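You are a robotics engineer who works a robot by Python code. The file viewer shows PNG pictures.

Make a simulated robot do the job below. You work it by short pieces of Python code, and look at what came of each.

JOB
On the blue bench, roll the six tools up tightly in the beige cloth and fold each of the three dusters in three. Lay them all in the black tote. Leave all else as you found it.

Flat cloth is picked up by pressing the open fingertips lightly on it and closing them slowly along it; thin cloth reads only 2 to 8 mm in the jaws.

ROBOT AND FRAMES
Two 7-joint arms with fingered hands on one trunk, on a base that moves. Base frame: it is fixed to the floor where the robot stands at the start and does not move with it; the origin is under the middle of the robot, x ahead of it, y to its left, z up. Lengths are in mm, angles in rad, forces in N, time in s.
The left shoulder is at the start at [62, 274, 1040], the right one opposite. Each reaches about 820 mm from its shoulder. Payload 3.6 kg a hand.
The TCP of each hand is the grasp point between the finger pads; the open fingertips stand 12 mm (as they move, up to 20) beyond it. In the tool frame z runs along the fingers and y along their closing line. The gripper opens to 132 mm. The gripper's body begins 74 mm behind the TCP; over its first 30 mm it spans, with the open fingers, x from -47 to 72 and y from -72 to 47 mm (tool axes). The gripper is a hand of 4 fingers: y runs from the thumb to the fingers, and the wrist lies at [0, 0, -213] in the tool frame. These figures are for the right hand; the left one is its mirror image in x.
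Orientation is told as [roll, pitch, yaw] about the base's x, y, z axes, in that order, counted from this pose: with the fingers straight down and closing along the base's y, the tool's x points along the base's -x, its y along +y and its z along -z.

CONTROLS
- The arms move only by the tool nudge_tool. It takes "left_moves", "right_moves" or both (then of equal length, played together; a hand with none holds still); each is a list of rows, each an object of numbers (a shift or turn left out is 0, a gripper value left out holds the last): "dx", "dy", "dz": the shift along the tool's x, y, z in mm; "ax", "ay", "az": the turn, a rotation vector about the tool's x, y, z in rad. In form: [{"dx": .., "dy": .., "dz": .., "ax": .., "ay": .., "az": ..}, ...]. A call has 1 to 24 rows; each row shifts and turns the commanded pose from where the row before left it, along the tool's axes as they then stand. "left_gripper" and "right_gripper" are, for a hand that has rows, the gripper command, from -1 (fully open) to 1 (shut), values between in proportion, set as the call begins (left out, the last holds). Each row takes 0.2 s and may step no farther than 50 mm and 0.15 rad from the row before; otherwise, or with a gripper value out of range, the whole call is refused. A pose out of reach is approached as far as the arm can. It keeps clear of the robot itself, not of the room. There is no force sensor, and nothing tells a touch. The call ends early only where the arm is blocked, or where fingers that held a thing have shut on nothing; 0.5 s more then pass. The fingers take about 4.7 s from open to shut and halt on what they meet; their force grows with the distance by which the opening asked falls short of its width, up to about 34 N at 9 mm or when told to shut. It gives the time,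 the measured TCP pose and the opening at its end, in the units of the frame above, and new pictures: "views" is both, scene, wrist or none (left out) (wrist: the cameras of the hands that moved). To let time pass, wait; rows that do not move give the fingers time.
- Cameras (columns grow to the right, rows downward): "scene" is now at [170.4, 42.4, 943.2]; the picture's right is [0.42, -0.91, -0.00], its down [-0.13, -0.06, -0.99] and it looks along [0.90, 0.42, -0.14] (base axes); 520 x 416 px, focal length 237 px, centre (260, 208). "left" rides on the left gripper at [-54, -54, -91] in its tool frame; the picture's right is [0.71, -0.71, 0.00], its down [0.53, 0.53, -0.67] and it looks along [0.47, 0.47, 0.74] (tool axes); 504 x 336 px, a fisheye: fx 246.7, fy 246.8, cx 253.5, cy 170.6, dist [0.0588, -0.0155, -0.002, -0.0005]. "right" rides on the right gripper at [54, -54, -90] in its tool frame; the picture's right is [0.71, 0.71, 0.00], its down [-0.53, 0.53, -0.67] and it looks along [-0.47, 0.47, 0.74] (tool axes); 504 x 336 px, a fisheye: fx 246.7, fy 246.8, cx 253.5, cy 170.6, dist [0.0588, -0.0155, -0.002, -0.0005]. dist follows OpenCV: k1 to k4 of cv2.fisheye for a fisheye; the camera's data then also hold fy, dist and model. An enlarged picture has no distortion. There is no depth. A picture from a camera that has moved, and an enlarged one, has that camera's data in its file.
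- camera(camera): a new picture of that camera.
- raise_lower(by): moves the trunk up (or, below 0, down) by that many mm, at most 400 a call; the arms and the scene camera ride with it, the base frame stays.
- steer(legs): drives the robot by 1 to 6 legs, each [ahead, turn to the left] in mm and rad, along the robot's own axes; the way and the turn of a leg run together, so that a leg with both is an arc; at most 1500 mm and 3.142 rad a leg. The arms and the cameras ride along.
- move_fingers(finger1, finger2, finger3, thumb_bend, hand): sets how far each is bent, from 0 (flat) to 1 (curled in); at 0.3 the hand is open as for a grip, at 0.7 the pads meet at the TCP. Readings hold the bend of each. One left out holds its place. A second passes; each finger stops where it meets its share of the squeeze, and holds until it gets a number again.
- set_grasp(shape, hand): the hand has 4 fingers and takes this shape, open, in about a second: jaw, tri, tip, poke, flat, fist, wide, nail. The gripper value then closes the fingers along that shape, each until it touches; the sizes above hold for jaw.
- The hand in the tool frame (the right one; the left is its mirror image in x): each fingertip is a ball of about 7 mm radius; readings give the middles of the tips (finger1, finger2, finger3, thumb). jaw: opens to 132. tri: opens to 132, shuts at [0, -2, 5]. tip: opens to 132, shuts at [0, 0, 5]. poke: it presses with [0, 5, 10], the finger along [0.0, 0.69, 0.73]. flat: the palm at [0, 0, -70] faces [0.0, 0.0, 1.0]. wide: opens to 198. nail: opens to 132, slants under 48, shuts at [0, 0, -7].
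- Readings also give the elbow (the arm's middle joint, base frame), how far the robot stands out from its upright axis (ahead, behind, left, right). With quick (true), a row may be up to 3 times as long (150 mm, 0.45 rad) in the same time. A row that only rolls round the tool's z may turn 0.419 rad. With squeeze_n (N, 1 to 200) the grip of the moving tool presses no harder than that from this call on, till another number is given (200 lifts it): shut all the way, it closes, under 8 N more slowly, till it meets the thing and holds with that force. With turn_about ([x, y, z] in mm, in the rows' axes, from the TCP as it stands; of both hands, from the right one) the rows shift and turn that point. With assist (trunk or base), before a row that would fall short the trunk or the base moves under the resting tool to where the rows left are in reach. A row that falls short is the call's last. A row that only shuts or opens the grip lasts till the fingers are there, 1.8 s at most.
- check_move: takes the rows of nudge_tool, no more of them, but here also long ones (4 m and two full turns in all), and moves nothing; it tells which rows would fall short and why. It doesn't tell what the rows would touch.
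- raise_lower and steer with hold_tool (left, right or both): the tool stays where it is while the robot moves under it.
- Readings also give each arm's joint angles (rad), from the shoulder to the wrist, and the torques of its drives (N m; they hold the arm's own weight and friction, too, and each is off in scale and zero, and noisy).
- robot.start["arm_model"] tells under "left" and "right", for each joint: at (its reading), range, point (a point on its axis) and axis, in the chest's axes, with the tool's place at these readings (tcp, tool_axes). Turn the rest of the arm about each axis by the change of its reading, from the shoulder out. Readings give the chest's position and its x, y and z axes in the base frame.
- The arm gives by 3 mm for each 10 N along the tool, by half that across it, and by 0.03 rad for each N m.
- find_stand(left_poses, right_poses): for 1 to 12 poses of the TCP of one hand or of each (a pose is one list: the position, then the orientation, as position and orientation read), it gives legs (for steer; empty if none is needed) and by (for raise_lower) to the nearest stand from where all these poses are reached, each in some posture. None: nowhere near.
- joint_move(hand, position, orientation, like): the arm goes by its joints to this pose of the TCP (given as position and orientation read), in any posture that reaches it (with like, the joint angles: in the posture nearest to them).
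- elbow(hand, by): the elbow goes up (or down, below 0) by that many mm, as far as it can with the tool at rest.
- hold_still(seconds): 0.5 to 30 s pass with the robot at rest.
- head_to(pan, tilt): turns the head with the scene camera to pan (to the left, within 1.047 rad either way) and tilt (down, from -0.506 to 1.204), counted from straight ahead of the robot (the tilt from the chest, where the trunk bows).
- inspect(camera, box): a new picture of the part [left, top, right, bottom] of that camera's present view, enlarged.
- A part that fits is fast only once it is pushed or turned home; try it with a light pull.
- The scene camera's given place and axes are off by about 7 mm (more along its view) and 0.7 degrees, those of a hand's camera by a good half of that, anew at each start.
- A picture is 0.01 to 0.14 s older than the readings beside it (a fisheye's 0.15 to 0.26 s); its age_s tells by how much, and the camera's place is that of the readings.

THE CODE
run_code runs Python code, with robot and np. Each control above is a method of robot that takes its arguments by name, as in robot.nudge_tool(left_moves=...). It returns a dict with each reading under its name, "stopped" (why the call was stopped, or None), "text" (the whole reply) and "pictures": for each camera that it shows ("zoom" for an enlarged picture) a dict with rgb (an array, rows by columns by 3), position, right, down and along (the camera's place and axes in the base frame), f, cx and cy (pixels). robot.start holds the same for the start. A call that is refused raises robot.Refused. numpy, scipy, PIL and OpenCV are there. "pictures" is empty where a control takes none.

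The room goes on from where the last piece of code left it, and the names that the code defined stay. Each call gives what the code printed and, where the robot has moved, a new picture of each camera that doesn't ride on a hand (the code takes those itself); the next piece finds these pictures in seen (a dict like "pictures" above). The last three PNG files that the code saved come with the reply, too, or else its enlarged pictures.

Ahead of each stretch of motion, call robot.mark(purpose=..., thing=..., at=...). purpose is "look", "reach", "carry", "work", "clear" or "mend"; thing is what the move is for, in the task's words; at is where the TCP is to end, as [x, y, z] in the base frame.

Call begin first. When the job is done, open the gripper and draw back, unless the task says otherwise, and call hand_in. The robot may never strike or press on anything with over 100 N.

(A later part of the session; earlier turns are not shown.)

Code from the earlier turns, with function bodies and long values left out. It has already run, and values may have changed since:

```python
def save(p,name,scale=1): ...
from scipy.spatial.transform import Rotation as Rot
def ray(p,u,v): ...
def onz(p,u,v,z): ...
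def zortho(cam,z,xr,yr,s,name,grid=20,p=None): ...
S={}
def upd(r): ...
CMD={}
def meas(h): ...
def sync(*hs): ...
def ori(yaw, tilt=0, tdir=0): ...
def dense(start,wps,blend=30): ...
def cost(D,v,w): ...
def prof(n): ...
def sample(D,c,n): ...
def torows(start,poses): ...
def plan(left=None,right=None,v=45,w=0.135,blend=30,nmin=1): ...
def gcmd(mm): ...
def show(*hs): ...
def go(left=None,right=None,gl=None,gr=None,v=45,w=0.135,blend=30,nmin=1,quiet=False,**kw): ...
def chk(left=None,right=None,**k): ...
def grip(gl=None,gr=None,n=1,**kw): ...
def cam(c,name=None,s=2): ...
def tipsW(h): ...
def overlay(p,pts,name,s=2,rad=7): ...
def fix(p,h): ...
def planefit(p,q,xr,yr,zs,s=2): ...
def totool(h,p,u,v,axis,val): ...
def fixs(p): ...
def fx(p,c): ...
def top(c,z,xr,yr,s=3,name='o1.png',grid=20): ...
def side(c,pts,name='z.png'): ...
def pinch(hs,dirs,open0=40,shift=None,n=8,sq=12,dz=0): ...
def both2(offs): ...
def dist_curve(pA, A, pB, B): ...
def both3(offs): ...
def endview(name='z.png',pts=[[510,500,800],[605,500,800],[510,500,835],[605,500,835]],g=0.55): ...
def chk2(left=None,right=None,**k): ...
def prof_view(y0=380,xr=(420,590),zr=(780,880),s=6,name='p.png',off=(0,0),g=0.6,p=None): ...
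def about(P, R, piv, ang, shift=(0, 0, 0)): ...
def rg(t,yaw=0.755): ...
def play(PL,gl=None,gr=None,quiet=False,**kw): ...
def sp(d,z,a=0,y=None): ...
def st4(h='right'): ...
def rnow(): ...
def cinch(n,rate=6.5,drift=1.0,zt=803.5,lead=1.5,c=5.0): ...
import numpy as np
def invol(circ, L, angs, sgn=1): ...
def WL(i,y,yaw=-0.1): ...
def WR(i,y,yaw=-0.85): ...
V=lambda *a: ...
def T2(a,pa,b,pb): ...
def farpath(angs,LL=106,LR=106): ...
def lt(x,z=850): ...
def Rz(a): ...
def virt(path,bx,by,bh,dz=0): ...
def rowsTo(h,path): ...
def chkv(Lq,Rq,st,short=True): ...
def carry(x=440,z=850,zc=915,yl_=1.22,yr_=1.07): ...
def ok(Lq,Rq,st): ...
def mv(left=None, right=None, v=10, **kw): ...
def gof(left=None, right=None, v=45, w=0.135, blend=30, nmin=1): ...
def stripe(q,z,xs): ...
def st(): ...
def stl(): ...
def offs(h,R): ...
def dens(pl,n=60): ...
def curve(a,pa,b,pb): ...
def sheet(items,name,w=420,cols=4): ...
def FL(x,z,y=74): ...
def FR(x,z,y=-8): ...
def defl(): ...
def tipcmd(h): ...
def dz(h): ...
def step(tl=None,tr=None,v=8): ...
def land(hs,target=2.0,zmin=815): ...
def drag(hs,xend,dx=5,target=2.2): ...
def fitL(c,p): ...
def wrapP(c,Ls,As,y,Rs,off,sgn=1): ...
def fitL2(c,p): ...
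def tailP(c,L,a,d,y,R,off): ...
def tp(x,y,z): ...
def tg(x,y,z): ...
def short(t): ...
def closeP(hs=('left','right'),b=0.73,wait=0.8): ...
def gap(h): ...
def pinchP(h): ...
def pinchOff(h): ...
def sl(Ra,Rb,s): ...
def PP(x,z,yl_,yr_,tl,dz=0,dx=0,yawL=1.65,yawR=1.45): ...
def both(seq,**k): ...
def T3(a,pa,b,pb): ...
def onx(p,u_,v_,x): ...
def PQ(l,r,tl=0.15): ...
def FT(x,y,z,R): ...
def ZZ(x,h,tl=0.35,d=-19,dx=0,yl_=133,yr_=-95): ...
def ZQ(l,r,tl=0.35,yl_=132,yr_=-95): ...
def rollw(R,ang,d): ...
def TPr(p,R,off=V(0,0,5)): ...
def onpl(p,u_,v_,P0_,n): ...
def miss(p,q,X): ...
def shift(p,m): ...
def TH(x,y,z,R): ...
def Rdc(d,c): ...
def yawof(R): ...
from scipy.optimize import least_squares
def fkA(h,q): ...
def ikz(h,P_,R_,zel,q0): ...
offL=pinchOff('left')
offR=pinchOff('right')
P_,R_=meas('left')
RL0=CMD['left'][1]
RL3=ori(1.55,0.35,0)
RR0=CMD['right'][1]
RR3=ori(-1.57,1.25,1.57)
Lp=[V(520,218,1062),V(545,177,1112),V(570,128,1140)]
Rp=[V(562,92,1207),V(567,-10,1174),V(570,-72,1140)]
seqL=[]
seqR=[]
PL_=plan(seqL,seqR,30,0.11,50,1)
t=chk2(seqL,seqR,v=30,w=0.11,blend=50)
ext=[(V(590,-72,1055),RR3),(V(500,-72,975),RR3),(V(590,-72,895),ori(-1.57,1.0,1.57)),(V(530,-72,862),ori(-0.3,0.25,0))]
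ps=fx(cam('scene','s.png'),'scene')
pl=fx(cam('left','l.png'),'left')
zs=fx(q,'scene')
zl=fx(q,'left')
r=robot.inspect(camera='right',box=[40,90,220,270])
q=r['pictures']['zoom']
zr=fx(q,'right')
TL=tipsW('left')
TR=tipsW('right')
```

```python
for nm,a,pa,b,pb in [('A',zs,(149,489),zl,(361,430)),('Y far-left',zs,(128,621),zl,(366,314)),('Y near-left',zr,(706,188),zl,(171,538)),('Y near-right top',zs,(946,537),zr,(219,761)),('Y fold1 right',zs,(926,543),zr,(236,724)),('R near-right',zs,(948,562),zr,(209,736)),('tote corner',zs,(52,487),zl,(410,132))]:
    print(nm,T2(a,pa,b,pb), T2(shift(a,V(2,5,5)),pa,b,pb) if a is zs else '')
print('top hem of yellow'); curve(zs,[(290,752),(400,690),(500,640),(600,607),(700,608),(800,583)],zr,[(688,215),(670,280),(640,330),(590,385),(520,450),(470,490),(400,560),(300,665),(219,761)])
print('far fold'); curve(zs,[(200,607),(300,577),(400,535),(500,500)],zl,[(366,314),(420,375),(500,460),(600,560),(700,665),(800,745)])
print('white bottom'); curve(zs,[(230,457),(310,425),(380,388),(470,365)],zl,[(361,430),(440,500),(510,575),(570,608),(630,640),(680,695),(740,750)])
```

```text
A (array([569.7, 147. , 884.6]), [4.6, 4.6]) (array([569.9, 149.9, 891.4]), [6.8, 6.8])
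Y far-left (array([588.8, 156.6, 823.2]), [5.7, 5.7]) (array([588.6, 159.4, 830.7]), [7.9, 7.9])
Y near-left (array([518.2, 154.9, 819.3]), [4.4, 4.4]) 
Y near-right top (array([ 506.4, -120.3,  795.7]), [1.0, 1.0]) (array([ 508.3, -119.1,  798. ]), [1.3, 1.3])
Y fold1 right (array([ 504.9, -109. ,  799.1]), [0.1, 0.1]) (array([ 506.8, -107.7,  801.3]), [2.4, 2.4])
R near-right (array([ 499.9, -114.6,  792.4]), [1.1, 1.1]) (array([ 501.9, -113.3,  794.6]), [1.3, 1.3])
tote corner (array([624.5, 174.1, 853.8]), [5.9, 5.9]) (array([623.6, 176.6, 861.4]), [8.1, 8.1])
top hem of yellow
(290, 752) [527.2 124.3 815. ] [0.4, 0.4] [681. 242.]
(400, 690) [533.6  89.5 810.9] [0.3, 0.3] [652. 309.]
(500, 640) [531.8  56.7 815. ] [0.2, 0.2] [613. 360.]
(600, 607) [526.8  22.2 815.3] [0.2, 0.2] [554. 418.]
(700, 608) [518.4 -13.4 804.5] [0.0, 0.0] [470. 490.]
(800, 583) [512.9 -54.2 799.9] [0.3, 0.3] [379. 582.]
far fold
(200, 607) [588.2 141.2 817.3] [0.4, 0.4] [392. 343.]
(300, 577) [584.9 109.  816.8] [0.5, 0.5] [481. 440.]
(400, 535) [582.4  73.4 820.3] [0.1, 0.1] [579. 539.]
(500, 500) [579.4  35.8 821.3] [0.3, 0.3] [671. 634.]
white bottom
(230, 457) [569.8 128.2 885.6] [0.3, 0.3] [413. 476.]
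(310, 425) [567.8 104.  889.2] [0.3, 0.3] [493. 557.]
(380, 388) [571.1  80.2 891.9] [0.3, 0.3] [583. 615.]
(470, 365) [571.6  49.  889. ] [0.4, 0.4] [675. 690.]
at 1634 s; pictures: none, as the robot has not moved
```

```python
def movecam(p,x):
    q=dict(p); Rm=Rot.from_rotvec(x[3:6]).as_matrix()
    q['position']=np.array(p['position'])+x[:3]
    for k in ('right','down','along'): q[k]=Rm@np.array(p[k])
    return q
known=[(ps,(301,229),TL[1]),(ps,(629,229),TR[3]),(ps,(613,56),TR[0]),(ps,(15,145),TL[0]),(ps,(246,113),TL[2])]
shared=[(zs,(149,489),zl,(361,430)),(zs,(128,621),zl,(366,314)),(zs,(946,537),zr,(219,761)),(zs,(926,543),zr,(236,724)),(zs,(948,562),zr,(209,736)),(zs,(52,487),zl,(410,132))]
def res(x):
    out=[]
    for p,px,X in known: out+=list(miss(movecam(p,x),px,X)/2.5)
    for a,pa,b,pb in shared:
        o1,d1=ray(movecam(a,x),pa[0]/2,pa[1]/2); o2,d2=ray(b,pb[0]/2,pb[1]/2); n_=np.cross(d1,d2); n_/=np.linalg.norm(n_); out.append((o1-o2)@n_/2.5)
    out+=list(x[:3]/9)+list(x[3:]/0.014)
    return np.array(out)
xs=least_squares(res,np.zeros(6),x_scale=[1,1,1,.002,.002,.002]).x; print(xs.round(3),res(xs).round(1))
zsc=movecam(zs,xs); psc=movecam(ps,xs)
for a,pa,b,pb in shared: print(T2(zsc,pa,b,pb))
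print('B',[onx(zsc,767/2,232/2,x).round().tolist() for x in (560,572,585,600)])
print('top hem of yellow'); curve(zsc,[(290,752),(400,690),(500,640),(600,607),(700,608),(800,583)],zr,[(688,215),(670,280),(640,330),(590,385),(520,450),(470,490),(400,560),(300,665),(219,761)])
print('far fold'); curve(zsc,[(200,607),(300,577),(400,535),(500,500)],zl,[(366,314),(420,375),(500,460),(600,560),(700,665),(800,745)])
print('Y far right',[onz(zsc,806/2,400/2,z).round().tolist() for z in (815,825)])
print('white bottom'); curve(zsc,[(230,457),(310,425),(380,388),(470,365)],zl,[(361,430),(440,500),(510,575),(570,608),(630,640),(680,695),(740,750)])
print([onx(zsc,a/2,b/2,574).round().tolist() for a,b in [(530,340),(600,305),(680,268),(695,245),(740,241)]])
```

```text
[11.855 -7.512  0.222 -0.011  0.014  0.007] [-0.2  0.8  2.1  0.6  0.3 -2.3  0.9  0.1 -1.7 -0.4  1.2  0.2 -0.4  0.4
  1.5  0.4  1.  -0.   0.8 -0.1  1.3  1.3 -0.8  0.  -0.8  1.   0.5]
(array([570.1, 143.1, 887. ]), [0.6, 0.6])
(array([589.2, 152.3, 825.6]), [1.3, 1.3])
(array([ 507.5, -120.4,  806.8]), [0.0, 0.0])
(array([ 505.9, -109.4,  810. ]), [1.0, 1.0])
(array([ 501.1, -114.8,  803.7]), [0.1, 0.1])
(array([625. , 169.9, 854.4]), [1.6, 1.6])
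B [[560.0, -68.0, 921.0], [572.0, -78.0, 912.0], [585.0, -89.0, 902.0], [600.0, -102.0, 892.0]]
top hem of yellow
(290, 752) [526.3 117.2 824.4] [0.5, 0.5] [681. 242.]
(400, 690) [532.8  83.5 820.4] [0.4, 0.4] [652. 309.]
(500, 640) [531.2  51.8 824.3] [0.5, 0.5] [613. 360.]
(600, 607) [526.5  18.3 824.8] [0.2, 0.2] [554. 418.]
(700, 608) [518.5 -16.4 814.5] [0.3, 0.3] [470. 490.]
(800, 583) [513.  -54.3 812.1] [0.1, 0.1] [385. 575.]
far fold
(200, 607) [587.1 132.9 822.5] [0.2, 0.2] [417. 372.]
(300, 577) [584.1 101.  822.4] [0.4, 0.4] [508. 468.]
(400, 535) [582.   66.9 826.2] [0.4, 0.4] [601. 561.]
(500, 500) [579.   31.1 827.8] [0.4, 0.4] [687. 651.]
Y far right [[583.0, -116.0, 815.0], [573.0, -107.0, 825.0]]
white bottom
(230, 457) [569.8 121.5 889.2] [0.2, 0.2] [437. 497.]
(310, 425) [567.7  97.9 893.4] [0.2, 0.2] [516. 578.]
(380, 388) [572.5  74.8 895. ] [0.0, 0.0] [605. 627.]
(470, 365) [571.5  44.6 894. ] [0.2, 0.2] [693. 707.]
[[574.0, 21.0, 895.0], [574.0, -6.0, 900.0], [574.0, -40.0, 906.0], [574.0, -46.0, 914.0], [574.0, -67.0, 910.0]]
at 1634 s; pictures: none, as the robot has not moved
```

```python
print('right rim (wrist)',[onz(zr,a/2,b/2,855).round().tolist() for a,b in [(0,803),(200,868),(420,935)]])
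print('right rim (scene)',[onz(zsc,a/2,b/2,855).round().tolist() for a,b in [(815,268),(920,345),(1035,432)]])
print('far rim (scene)',[onz(zsc,a/2,b/2,855).round().tolist() for a,b in [(70,475),(600,318),(795,266)]])
print('left rim',[onz(zl,a/2,b/2,856).round().tolist() for a,b in [(385,150),(200,400),(10,632)]])
def handS(open_=False,mir=1):
    pts=[]
    def chain(dirv,prof):
        for (r0,z0),(r1,z1) in zip(prof[:-1],prof[1:]):
            for s_ in np.linspace(0,1,6): pts.append(list(np.array(dirv)*(r0+(r1-r0)*s_)+V(0,0,z0+(z1-z0)*s_))+[10])
    pin=[(42,-88),(56,-40),(40,-10),(25,5)] if open_ else [(42,-88),(45,-37),(24,-10),(7,4)]
    chain((0,1,0),pin); chain((0,-1,0),pin); chain((-mir,0,0),[(42,-88),(32,-36),(3,-32),(-17,-38)]); chain((mir,0,0),[(42,-88),(70,-50),(88,-26),(98,-11)])
    for z in (-90,-110,-130):
        for a in np.linspace(0,2*np.pi,12,endpoint=False): pts.append([42*np.cos(a),42*np.sin(a),z,11])
    pts.append([54*mir,-54,-100,25])
    return np.array(pts)
def clr(P_,R_,open_=False,mir=1):
    A_=handS(open_,mir); W_=P_+A_[:,:3]@R_.T; out=[]
    for d_h in (np.abs(W_[:,1]+139)-3,np.abs(W_[:,1]-183)-3,np.abs(W_[:,0]-(619+0.035*W_[:,1]))-3):
        d_h=np.maximum(d_h,0); dz=np.maximum(W_[:,2]-857,0); out.append(float((np.hypot(d_h,dz)-A_[:,3]).min().round()))
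    return out,float((W_[:,2]-A_[:,3]).min().round())
def RS(tl,roll): return ori(-1.57+roll,tl,1.57)
for z in (855,862,870,896):
    for tl,ro in [(1.1,0.35),(0.9,0.35),(0.9,0.7),(0.75,0.7),(0.6,0.7)]:
        R_=RS(tl,ro); P_=V(525,-69,z)-R_@offR; print(z,tl,ro,clr(P_,R_),clr(P_,R_,True))
```

```text
right rim (wrist) [[478.0, -145.0, 855.0], [520.0, -147.0, 855.0], [575.0, -149.0, 855.0]]
right rim (scene) [[614.0, -144.0, 855.0], [550.0, -144.0, 855.0], [494.0, -143.0, 855.0]]
far rim (scene) [[627.0, 166.0, 855.0], [625.0, -35.0, 855.0], [620.0, -137.0, 855.0]]
left rim [[619.0, 170.0, 856.0], [550.0, 171.0, 856.0], [479.0, 174.0, 856.0]]
855 1.1 0.35 ([-10.0, 227.0, 45.0], 836.0) ([-10.0, 227.0, 40.0], 836.0)
855 0.9 0.35 ([-1.0, 208.0, 48.0], 843.0) ([-1.0, 208.0, 42.0], 838.0)
855 0.9 0.7 ([2.0, 214.0, 54.0], 841.0) ([-4.0, 214.0, 54.0], 832.0)
855 0.75 0.7 ([9.0, 203.0, 57.0], 842.0) ([2.0, 203.0, 54.0], 833.0)
855 0.6 0.7 ([15.0, 192.0, 59.0], 842.0) ([9.0, 192.0, 54.0], 835.0)
862 1.1 0.35 ([-7.0, 229.0, 47.0], 843.0) ([-7.0, 229.0, 44.0], 843.0)
862 0.9 0.35 ([4.0, 211.0, 53.0], 850.0) ([4.0, 211.0, 46.0], 845.0)
862 0.9 0.7 ([7.0, 216.0, 57.0], 848.0) ([1.0, 216.0, 57.0], 839.0)
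862 0.75 0.7 ([14.0, 205.0, 59.0], 849.0) ([6.0, 205.0, 57.0], 840.0)
862 0.6 0.7 ([20.0, 194.0, 61.0], 849.0) ([14.0, 194.0, 57.0], 842.0)
870 1.1 0.35 ([1.0, 233.0, 51.0], 851.0) ([1.0, 233.0, 50.0], 851.0)
870 0.9 0.35 ([11.0, 214.0, 58.0], 858.0) ([11.0, 214.0, 51.0], 853.0)
870 0.9 0.7 ([13.0, 219.0, 59.0], 856.0) ([6.0, 219.0, 59.0], 847.0)
870 0.75 0.7 ([19.0, 207.0, 62.0], 857.0) ([13.0, 207.0, 62.0], 848.0)
870 0.6 0.7 ([26.0, 197.0, 64.0], 857.0) ([21.0, 197.0, 61.0], 850.0)
896 1.1 0.35 ([24.0, 241.0, 68.0], 877.0) ([24.0, 238.0, 67.0], 877.0)
896 0.9 0.35 ([34.0, 226.0, 76.0], 884.0) ([34.0, 226.0, 68.0], 879.0)
896 0.9 0.7 ([35.0, 229.0, 70.0], 882.0) ([29.0, 229.0, 70.0], 873.0)
896 0.75 0.7 ([42.0, 218.0, 74.0], 883.0) ([36.0, 218.0, 74.0], 874.0)
896 0.6 0.7 ([49.0, 207.0, 79.0], 883.0) ([41.0, 207.0, 75.0], 876.0)
at 1634 s; pictures: none, as the robot has not moved
```

```python
eL=V(2.0,0.8,2.0); eR=V(2.4,1.5,1.0)
def WQ(l,r,tl=0.35,tr=1.25,ro=0.2,yawL=1.55):
    Ra=ori(yawL,tl,0); Rb=RS(tr,ro)
    return (V(*l)-Ra@offL-eL,Ra),(V(*r)-Rb@offR-eR,Rb)
robot.mark(purpose='carry',thing='white duster',at=[586,137,1096])
both([WQ((586,137,1096),(574,-72,1094),0.35,1.35,0.15)],v=18)
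upd(robot.hold_still(seconds=0.8))
print(pinchP('left').round(1),pinchP('right').round(1),gap('left'),gap('right'))
ps=fx(cam('scene','s.png'),'scene'); pr=fx(cam('right','r.png'),'right')
r=robot.inspect(camera='scene',box=[120,250,370,416]); q=r['pictures']['zoom']; save(q,'z.png',2); zs=movecam(fx(q,'scene'),xs)
```

```text
[ 586.3  137.5 1095.6] [ 574.3  -71.4 1094. ] 11.8 11.0
at 1637 s; pictures: scene, s.png, r.png, z.png
```

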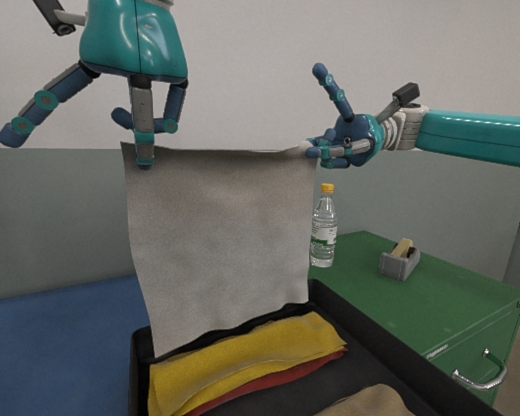

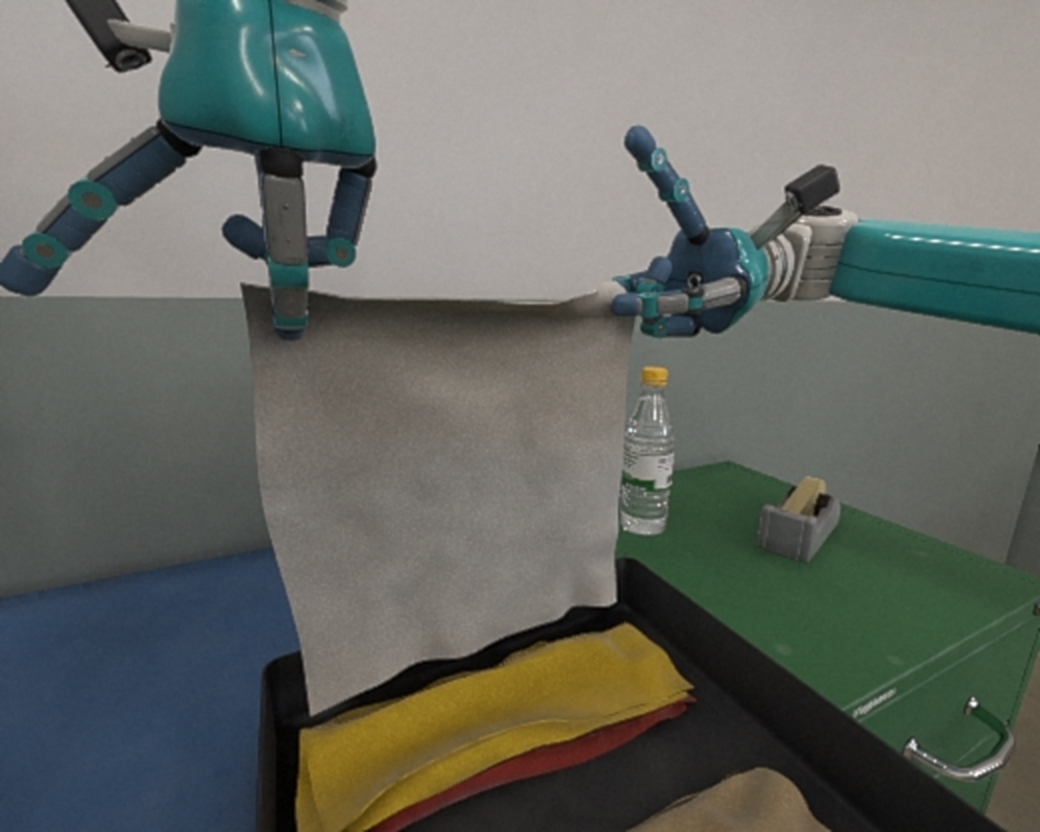

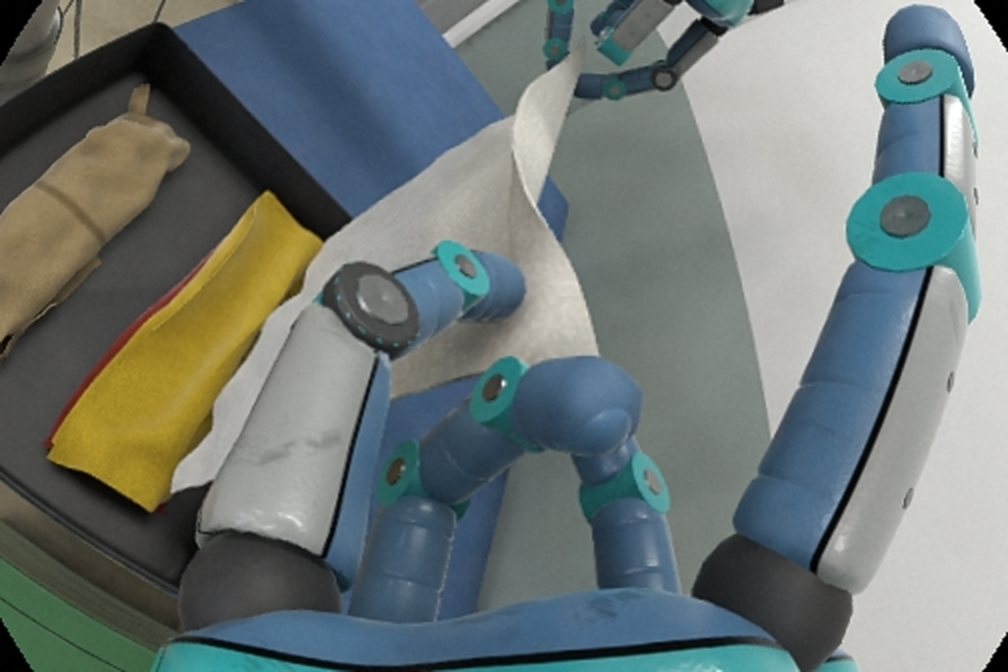

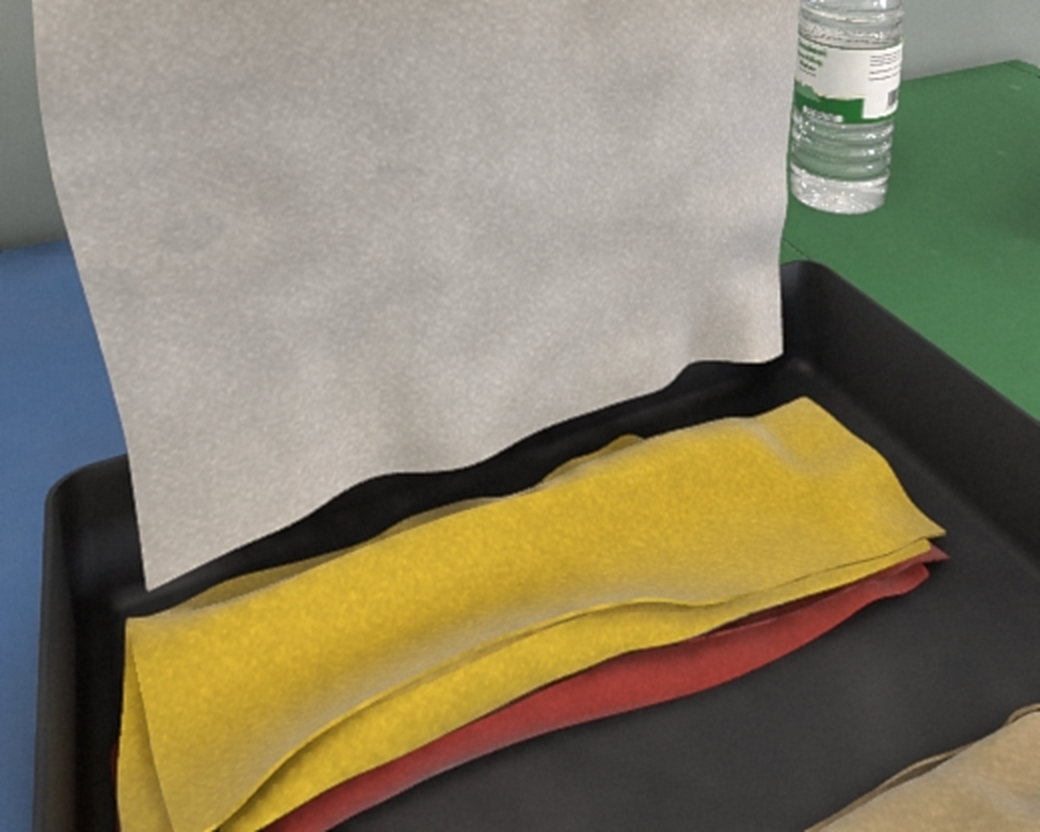

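```python
pl=fx(cam('left'),'left')
r=robot.inspect(camera='right',box=[60,150,180,270]); q=r['pictures']['zoom']; save(q,'zr.png',2); zr=fx(q,'right')
r=robot.inspect(camera='left',box=[160,30,320,190]); q=r['pictures']['zoom']; save(q,'zl.png',2); zl=fx(q,'left')
print('B',T3(zs,(783,353),pr,(171,492)),'Y far right',T3(zs,(806,398),pr,(151,513)))
```

```text
B (array([580.1, -99.6, 844.5]), [0.9, 0.9]) Y far right (array([ 579.7, -113.8,  817.9]), [0.5, 0.5])
at 1637 s; pictures: zr.png, zl.png
```

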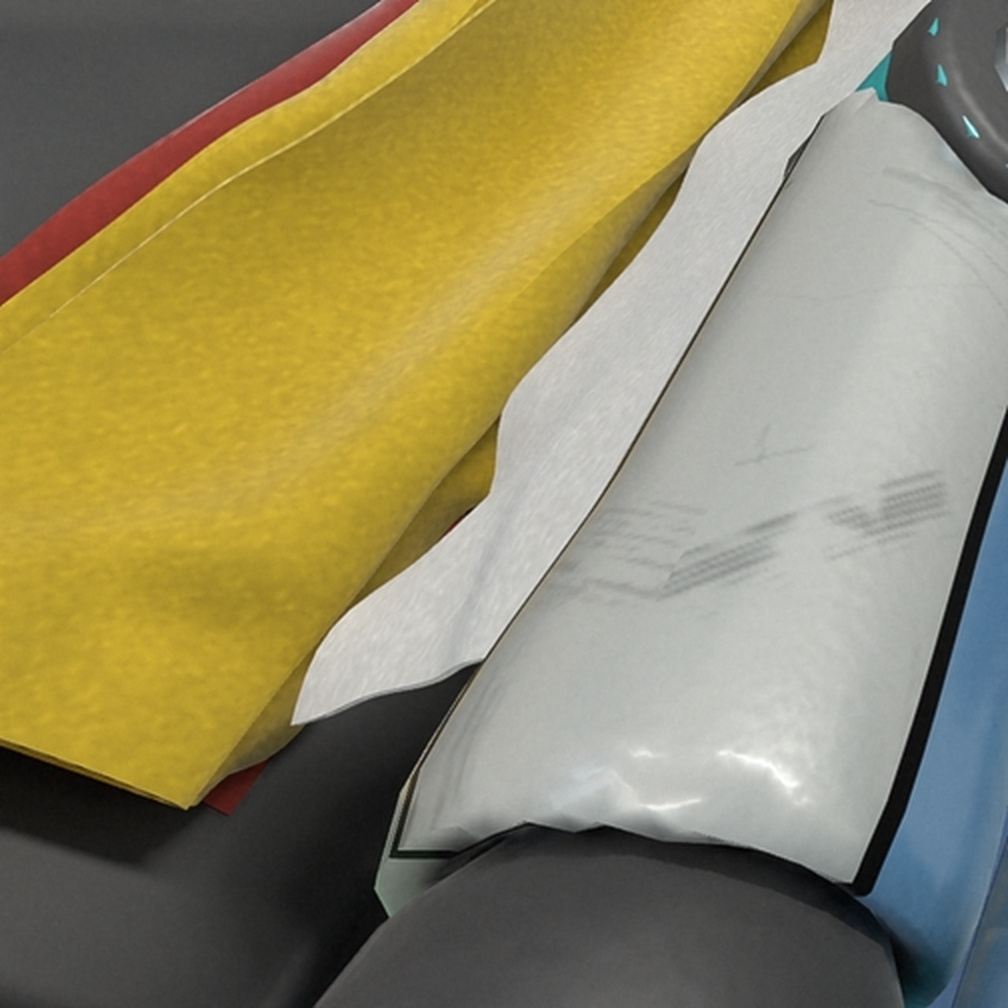

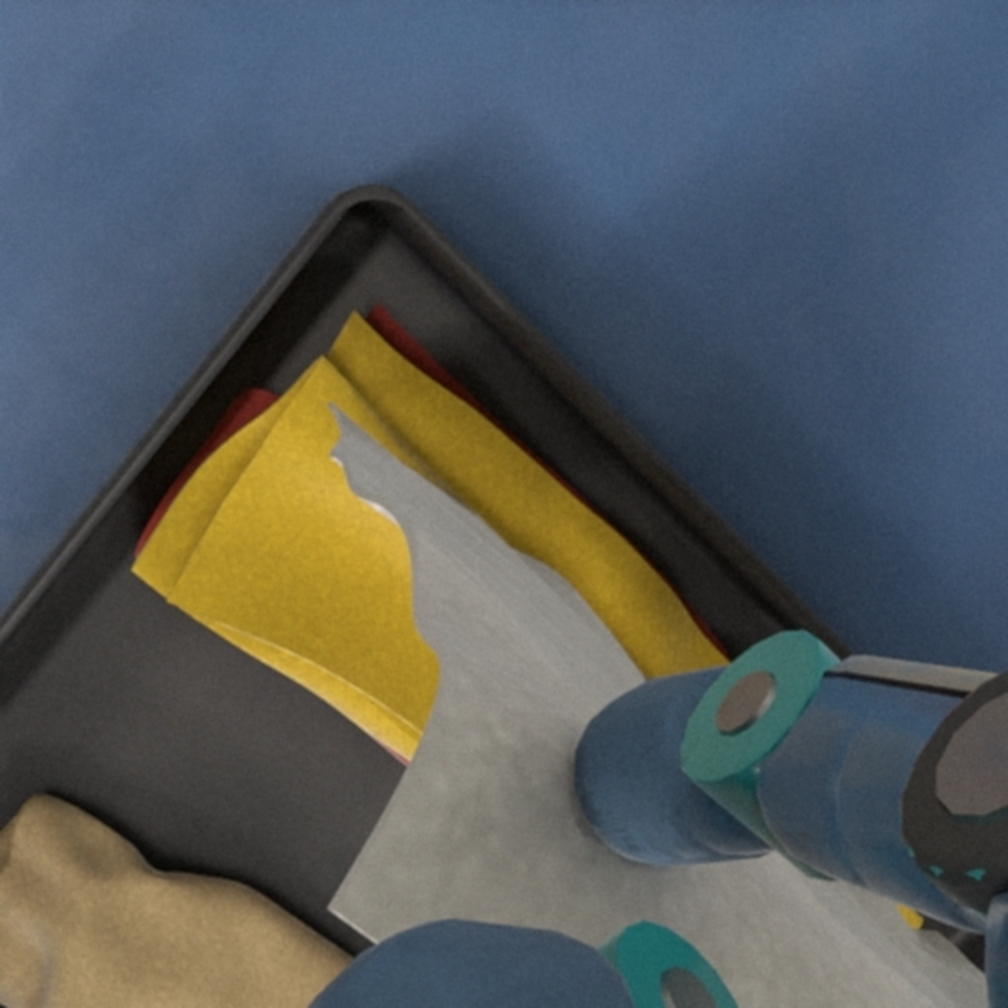

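```python
print('A',T2(zs,(147,591),zl,(328,401)),'Yfl',T2(zs,(128,619),zl,(323,356)))
curve(zs,[(220,556),(300,518),(365,478),(430,471),(480,461)],zl,[(328,401),(400,462),(460,505),(512,548),(560,578),(600,620),(646,678)])
curve(zs,[(430,471),(480,461),(540,432),(600,410),(670,385),(700,361),(750,361)],zr,[(292,725),(305,672),(335,622),(400,570),(450,530),(490,490),(498,430),(520,385),(570,320),(650,235),(710,135),(770,88),(820,55)])
print('Yfold');curve(zs,[(430,522),(500,497),(560,474),(640,441),(700,424),(760,414)],zr,[(190,808),(235,745),(320,635),(430,500),(520,380),(600,225),(700,140),(790,30)])
```

```text
A (array([582.6, 146.4, 839.5]), [0.8, 0.8]) Yfl (array([589.7, 152.4, 824.9]), [1.1, 1.1])
(220, 556) [582.9 125.4 842.3] [0.1, 0.1] [394. 457.]
(300, 518) [584.6  99.9 844.3] [0.1, 0.1] [475. 518.]
(365, 478) [586.8  77.  849.3] [0.3, 0.3] [549. 571.]
(430, 471) [585.5  54.7 843.8] [0.2, 0.2] [599. 619.]
(480, 461) [582.3  37.1 843.5] [0.2, 0.2] [636. 665.]
(430, 471) [583.5  55.1 845.5] [0.2, 0.2] [756.  99.]
(480, 461) [580.   37.6 845.3] [0.3, 0.3] [706. 142.]
(540, 432) [580.8  13.6 847.9] [0.3, 0.3] [660. 219.]
(600, 410) [578.3 -10.2 850.5] [0.4, 0.4] [594. 294.]
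(670, 385) [577.  -40.1 852.2] [0.0, 0.0] [508. 409.]
(700, 361) [582.  -57.8 853.5] [0.3, 0.3] [478. 502.]
(750, 361) [576.5 -77.9 850.8] [0.2, 0.2] [377. 588.]
Yfold
(430, 522) [583.7  55.4 823.6] [0.4, 0.4] [711. 127.]
(500, 497) [578.4  31.3 829.3] [0.5, 0.5] [656. 178.]
(560, 474) [574.7   8.7 832.7] [0.2, 0.2] [593. 238.]
(640, 441) [580.8 -29.9 827.4] [0.2, 0.2] [503. 402.]
(700, 424) [580.3 -57.9 825.3] [0.0, 0.0] [412. 522.]
(760, 414) [579.5 -87.9 819.7] [0.1, 0.1] [295. 668.]
at 1637 s; pictures: none, as the robot has not moved
```

```python
robot.mark(purpose='work',thing='white duster',at=[488,137,992])
both([WQ((582,137,1078),(568,-72,1072),0.35,1.35,0.2),WQ((560,137,1058),(548,-72,1053),0.35,1.35,0.25),WQ((488,137,992),(481,-72,988),0.3,1.35,0.3)],v=18,blend=8)
print(pinchP('left').round(1),pinchP('right').round(1),gap('left'),gap('right'),S['right_elbow'])
ps=fx(cam('scene','s.png'),'scene'); pr=fx(cam('right','r.png'),'right'); pl=fx(cam('left','l.png'),'left')
```

```text
[487.8 137.1 991.3] [481.2 -71.9 988. ] 11.8 11.0 [199.9, -357.9, 1049.0]
at 1640 s; pictures: scene, s.png, r.png, l.png
```

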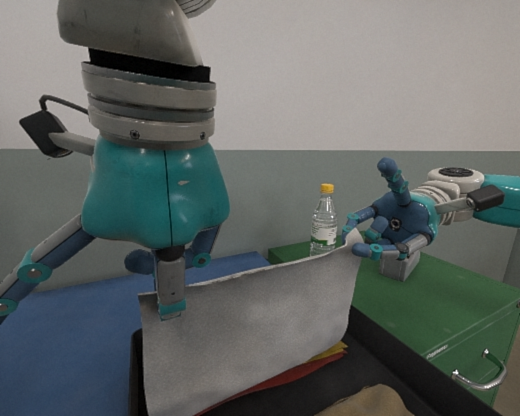

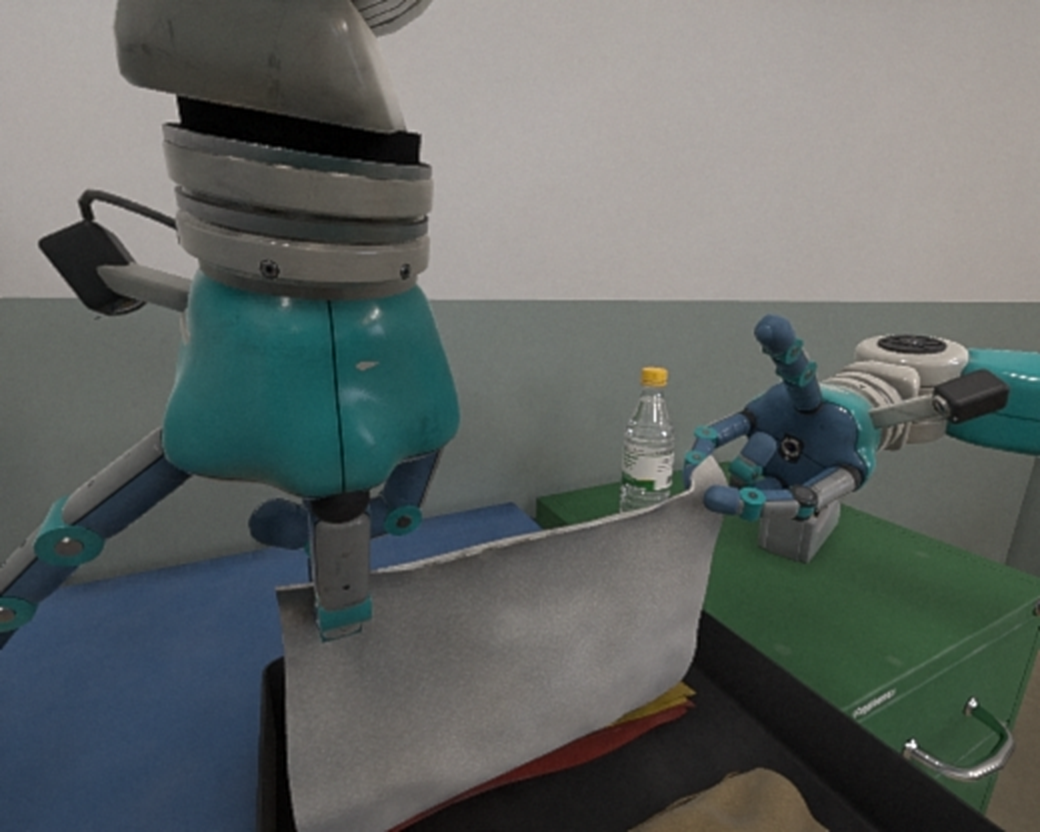

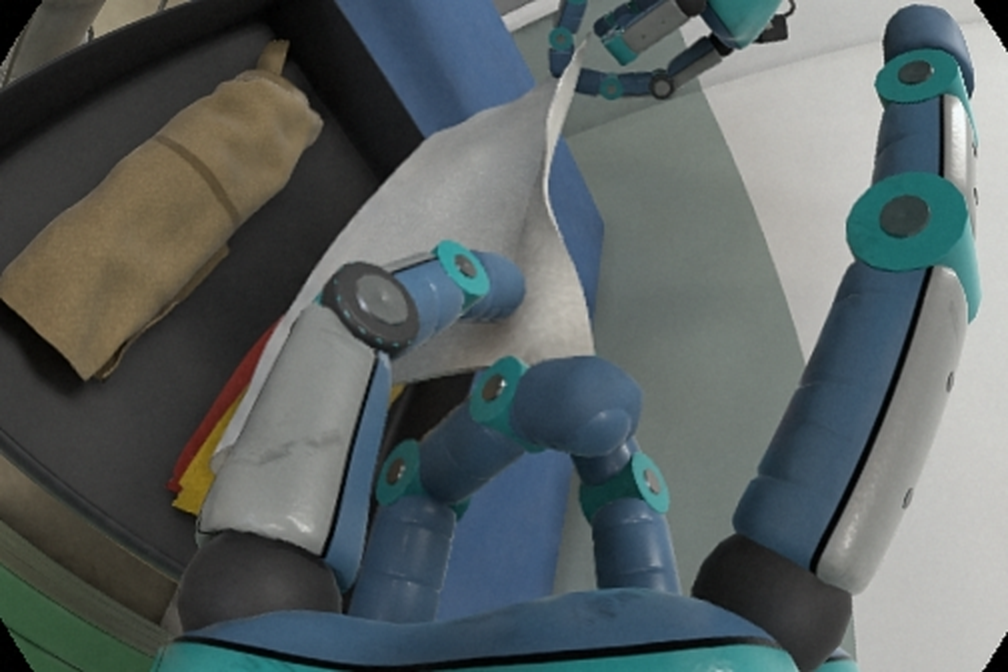

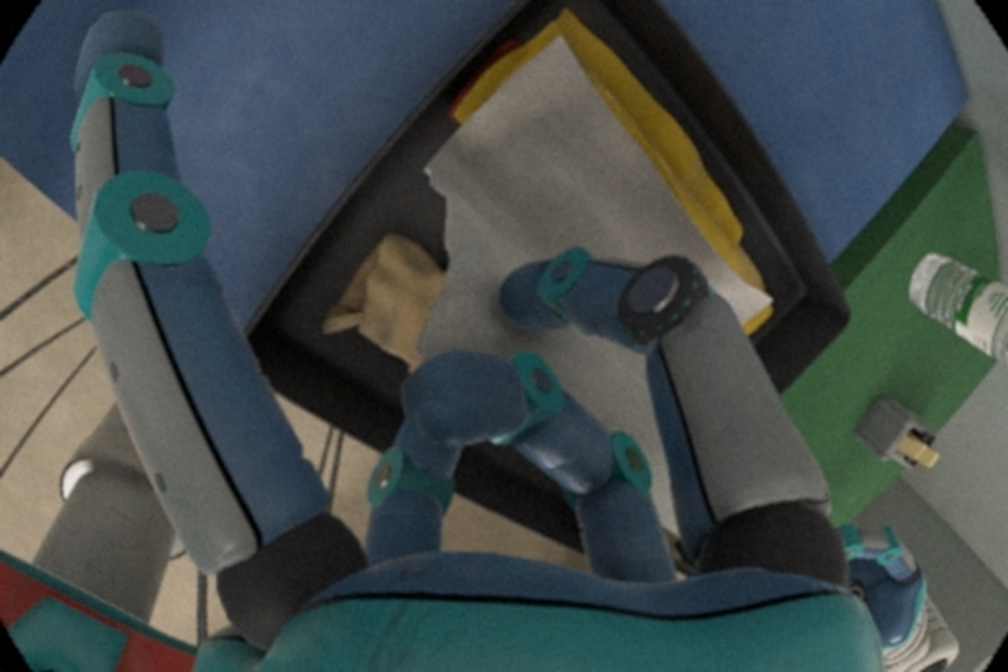

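```python
print('free L',onz(pl,560/2,37/2,827).round(),'free mid',onz(pl,680/2,205/2,832).round(),'free R',onz(pl,773/2,302/2,823).round(),'bend',onz(pl,427/2,172/2,830).round(),onz(pl,427/2,172/2,840).round())
print('Y near-left',onz(pl,456/2,118/2,818).round(),'Y bottom far-left',onz(pl,565/2,8/2,812).round())
psc=movecam(ps,xs); print('right bend',T3(psc,(690,665),pr,(213,460)))
r=robot.inspect(camera='left',box=[190,0,400,180]); q=r['pictures']['zoom']; save(q,'zl.png',2); zl=fx(q,'left')
r=robot.inspect(camera='scene',box=[250,220,390,390]); q=r['pictures']['zoom']; save(q,'z.png',2); zs=movecam(fx(q,'scene'),xs)
```

```text
free L [587. 146. 827.] free mid [572.  22. 832.] free R [ 585. -109.  823.] bend [485. 151. 830.] [486. 152. 840.]
Y near-left [517. 156. 818.] Y bottom far-left [606. 153. 812.]
right bend (array([495.6, -98.9, 846.6]), [1.9, 1.9])
at 1640 s; pictures: zl.png, z.png
```

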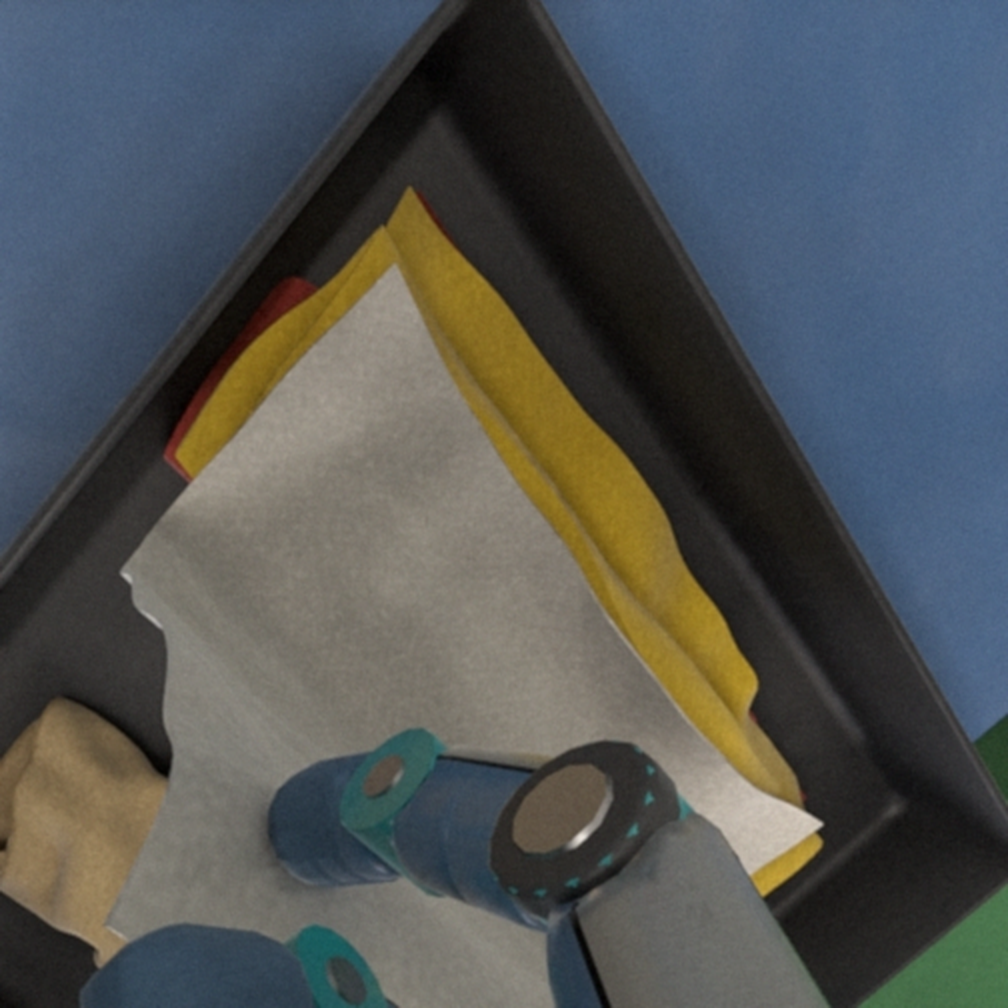

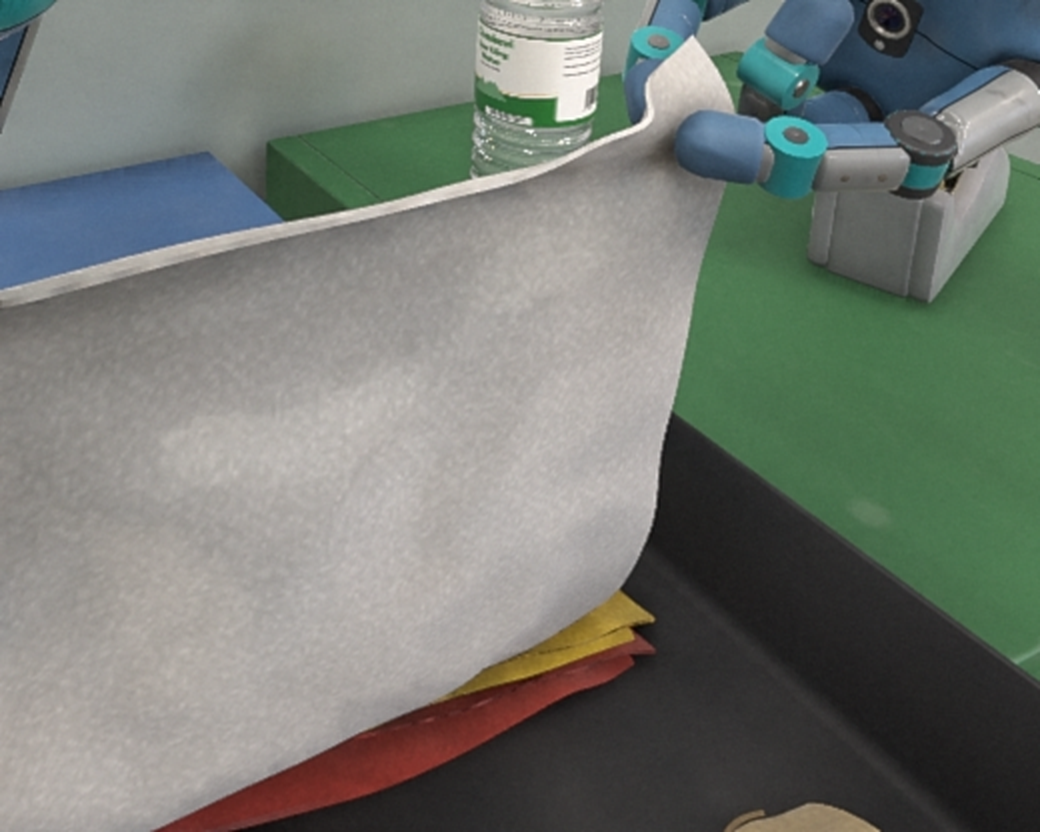

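```python
robot.mark(purpose='work',thing='white duster',at=[595,137,901])
seq=[WQ((511,137,982),(503,-72,977),0.3,1.35,0.2),WQ((595,137,902),(587,-72,898),0.3,1.15,0.15)]
print(clr(*seq[-1][1]),clr(*seq[-1][0],mir=-1))
both(seq,v=18,blend=8)
print(pinchP('left').round(1),pinchP('right').round(1),gap('left'),gap('right'),S['right_elbow'])
r=robot.head_to(pan=-0.5,tilt=0.5); upd(r)
ps=fx(cam('scene'),'scene'); pr=fx(cam('right','r.png'),'right'); pl=fx(cam('left','l.png'),'left')
r=robot.inspect(camera='scene',box=[130,200,400,400]); q=r['pictures']['zoom']; save(q,'z.png',2); zs=movecam(fx(q,'scene'),xs)
```

```text
([20.0, 246.0, 26.0], 875.0) ([243.0, 50.0, 38.0], 888.0)
[595.2 137.9 901.8] [587.7 -72.1 898.2] 11.8 11.0 [303.0, -312.1, 1032.2]
at 1643 s; pictures: scene, r.png, l.png, z.png
```

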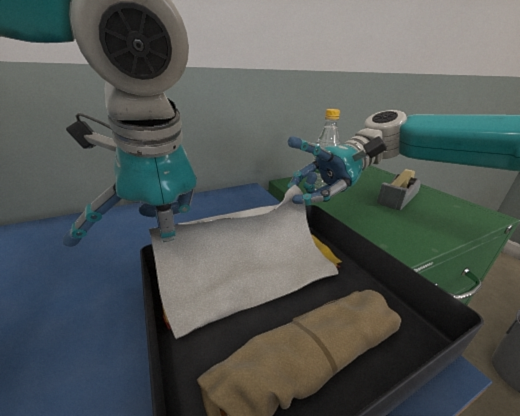

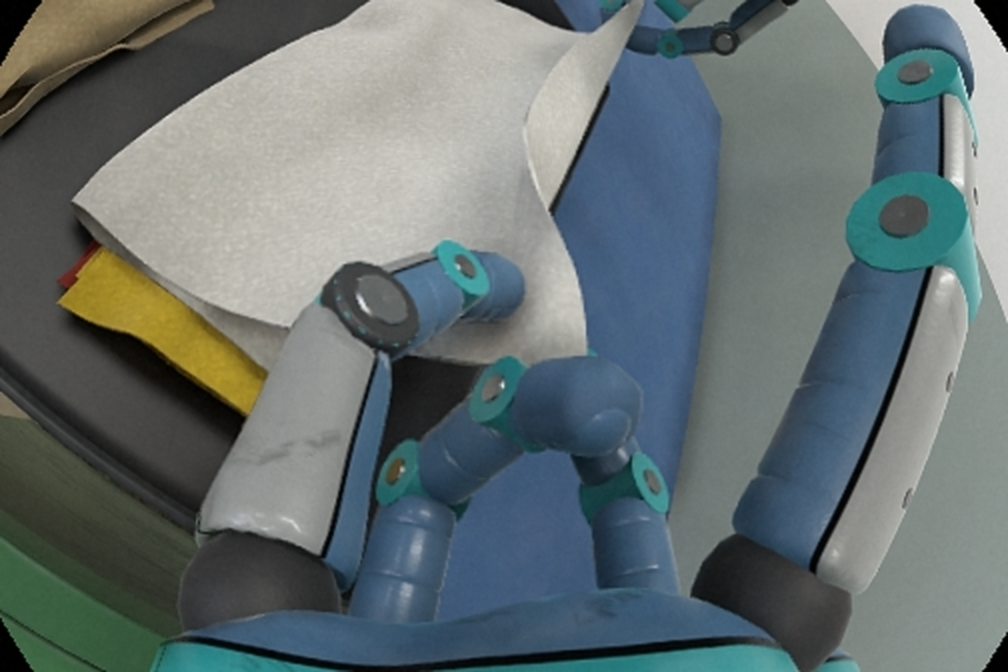

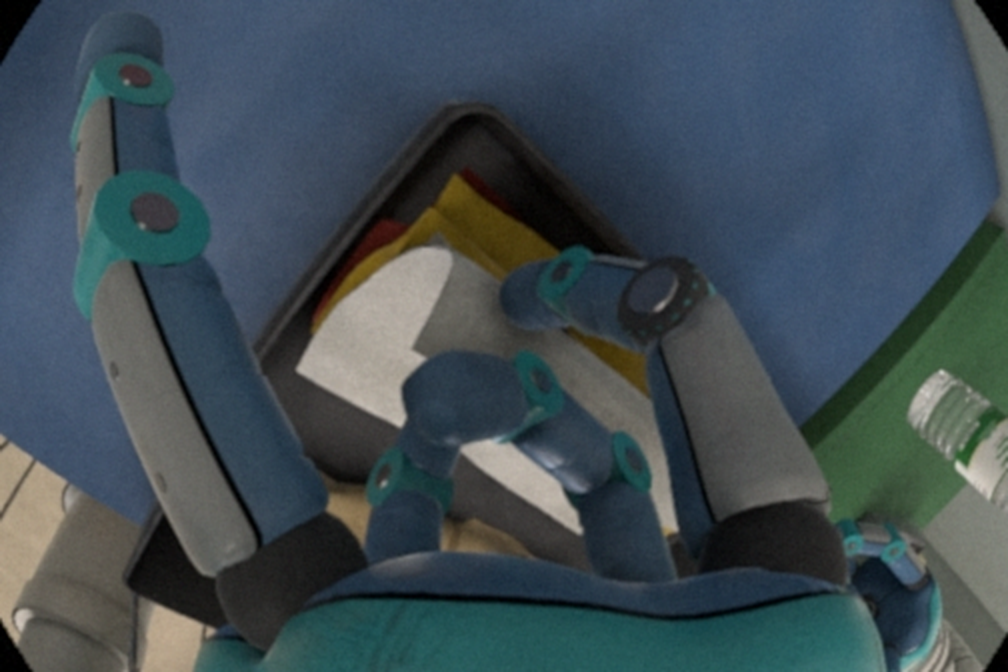

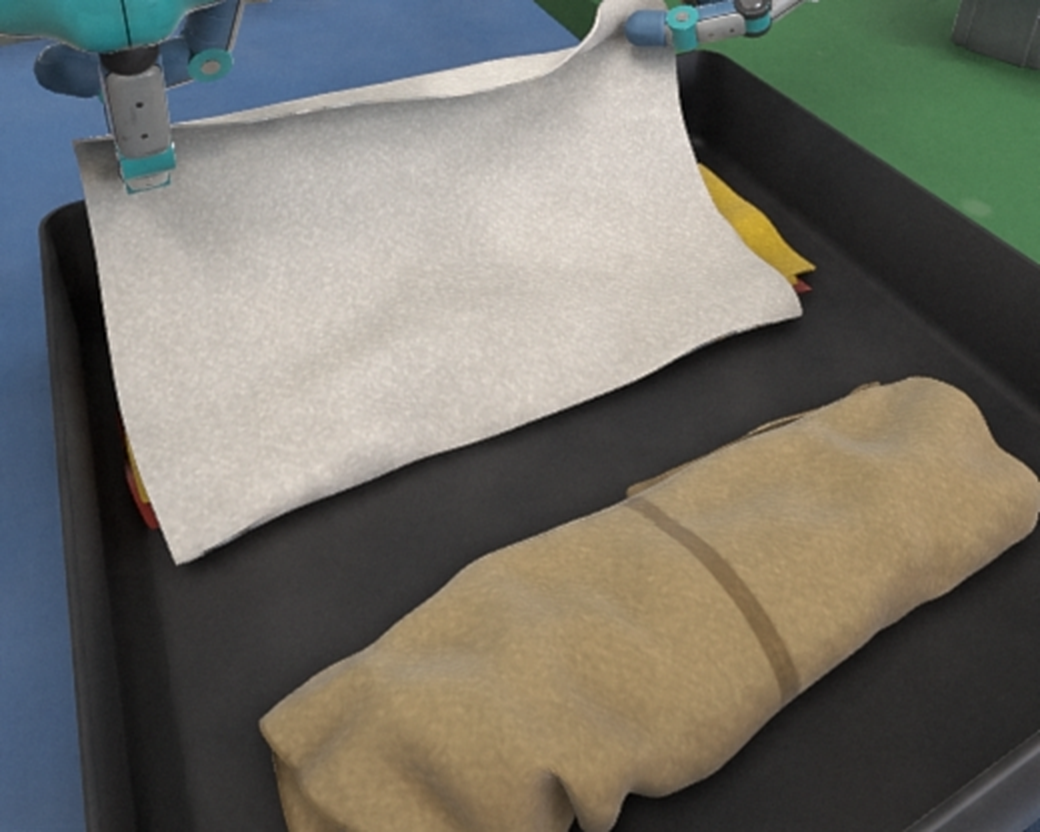

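```python
print('fold1 L',T3(zs,(178,562),pl,(297,370)),'fold1 R',T3(zs,(802,312),pr,(73,203)))
print('Y near-right',T3(zs,(816,268),pr,(58,303)))
def curve3(a,pa,b,pb):
    B=dens(pb,80)
    for p in pa:
        best=min((T3(a,p,b,q)+(q,) for q in B),key=lambda t:t[1][0]); print(p,best[0],best[1])
print('left edge'); curve3(zs,[(160,520),(135,460),(118,400),(107,330),(95,250)],pl,[(297,370),(325,320),(360,285),(400,258),(432,246),(452,255),(445,285),(428,320),(414,350)])
print('right edge'); curve3(zs,[(780,275),(745,243),(715,205),(695,160),(680,100)],pr,[(73,203),(110,240),(160,280),(220,308),(290,328),(410,354),(480,365)])
print('free L',onz(pl,437/2,233/2,827).round())
print([onz(zs,a/2,b/2,815).round().tolist() for a,b in [(300,505),(420,460),(560,410),(690,350)]])
```

```text
fold1 L (array([493.8, 153.5, 813.9]), [1.2, 1.2]) fold1 R (array([485.1, -93.3, 814.1]), [1.5, 1.5])
Y near-right (array([ 502.1, -118.5,  813.8]), [1.8, 1.8])
left edge
(160, 520) [521.3 154.9 800.3] [0.1, 0.1]
(135, 460) [532.  157.9 819.6] [0.0, 0.0]
(118, 400) [547.5 158.9 832.3] [0.1, 0.1]
(107, 330) [567.9 157.3 845.1] [0.0, 0.0]
(95, 250) [587.  155.2 865.3] [0.0, 0.0]
right edge
(780, 275) [503.2 -95.9 818.6] [0.4, 0.4]
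(745, 243) [524.2 -94.9 820.3] [0.4, 0.4]
(715, 205) [543.5 -92.  829. ] [0.1, 0.1]
(695, 160) [558.2 -90.1 844.8] [0.1, 0.1]
(680, 100) [572.7 -89.4 868.9] [0.3, 0.3]
free L [585. 147. 827.]
[[495.0, 114.0, 815.0], [493.0, 74.0, 815.0], [489.0, 21.0, 815.0], [490.0, -38.0, 815.0]]
at 1643 s; pictures: none, as the robot has not moved
```

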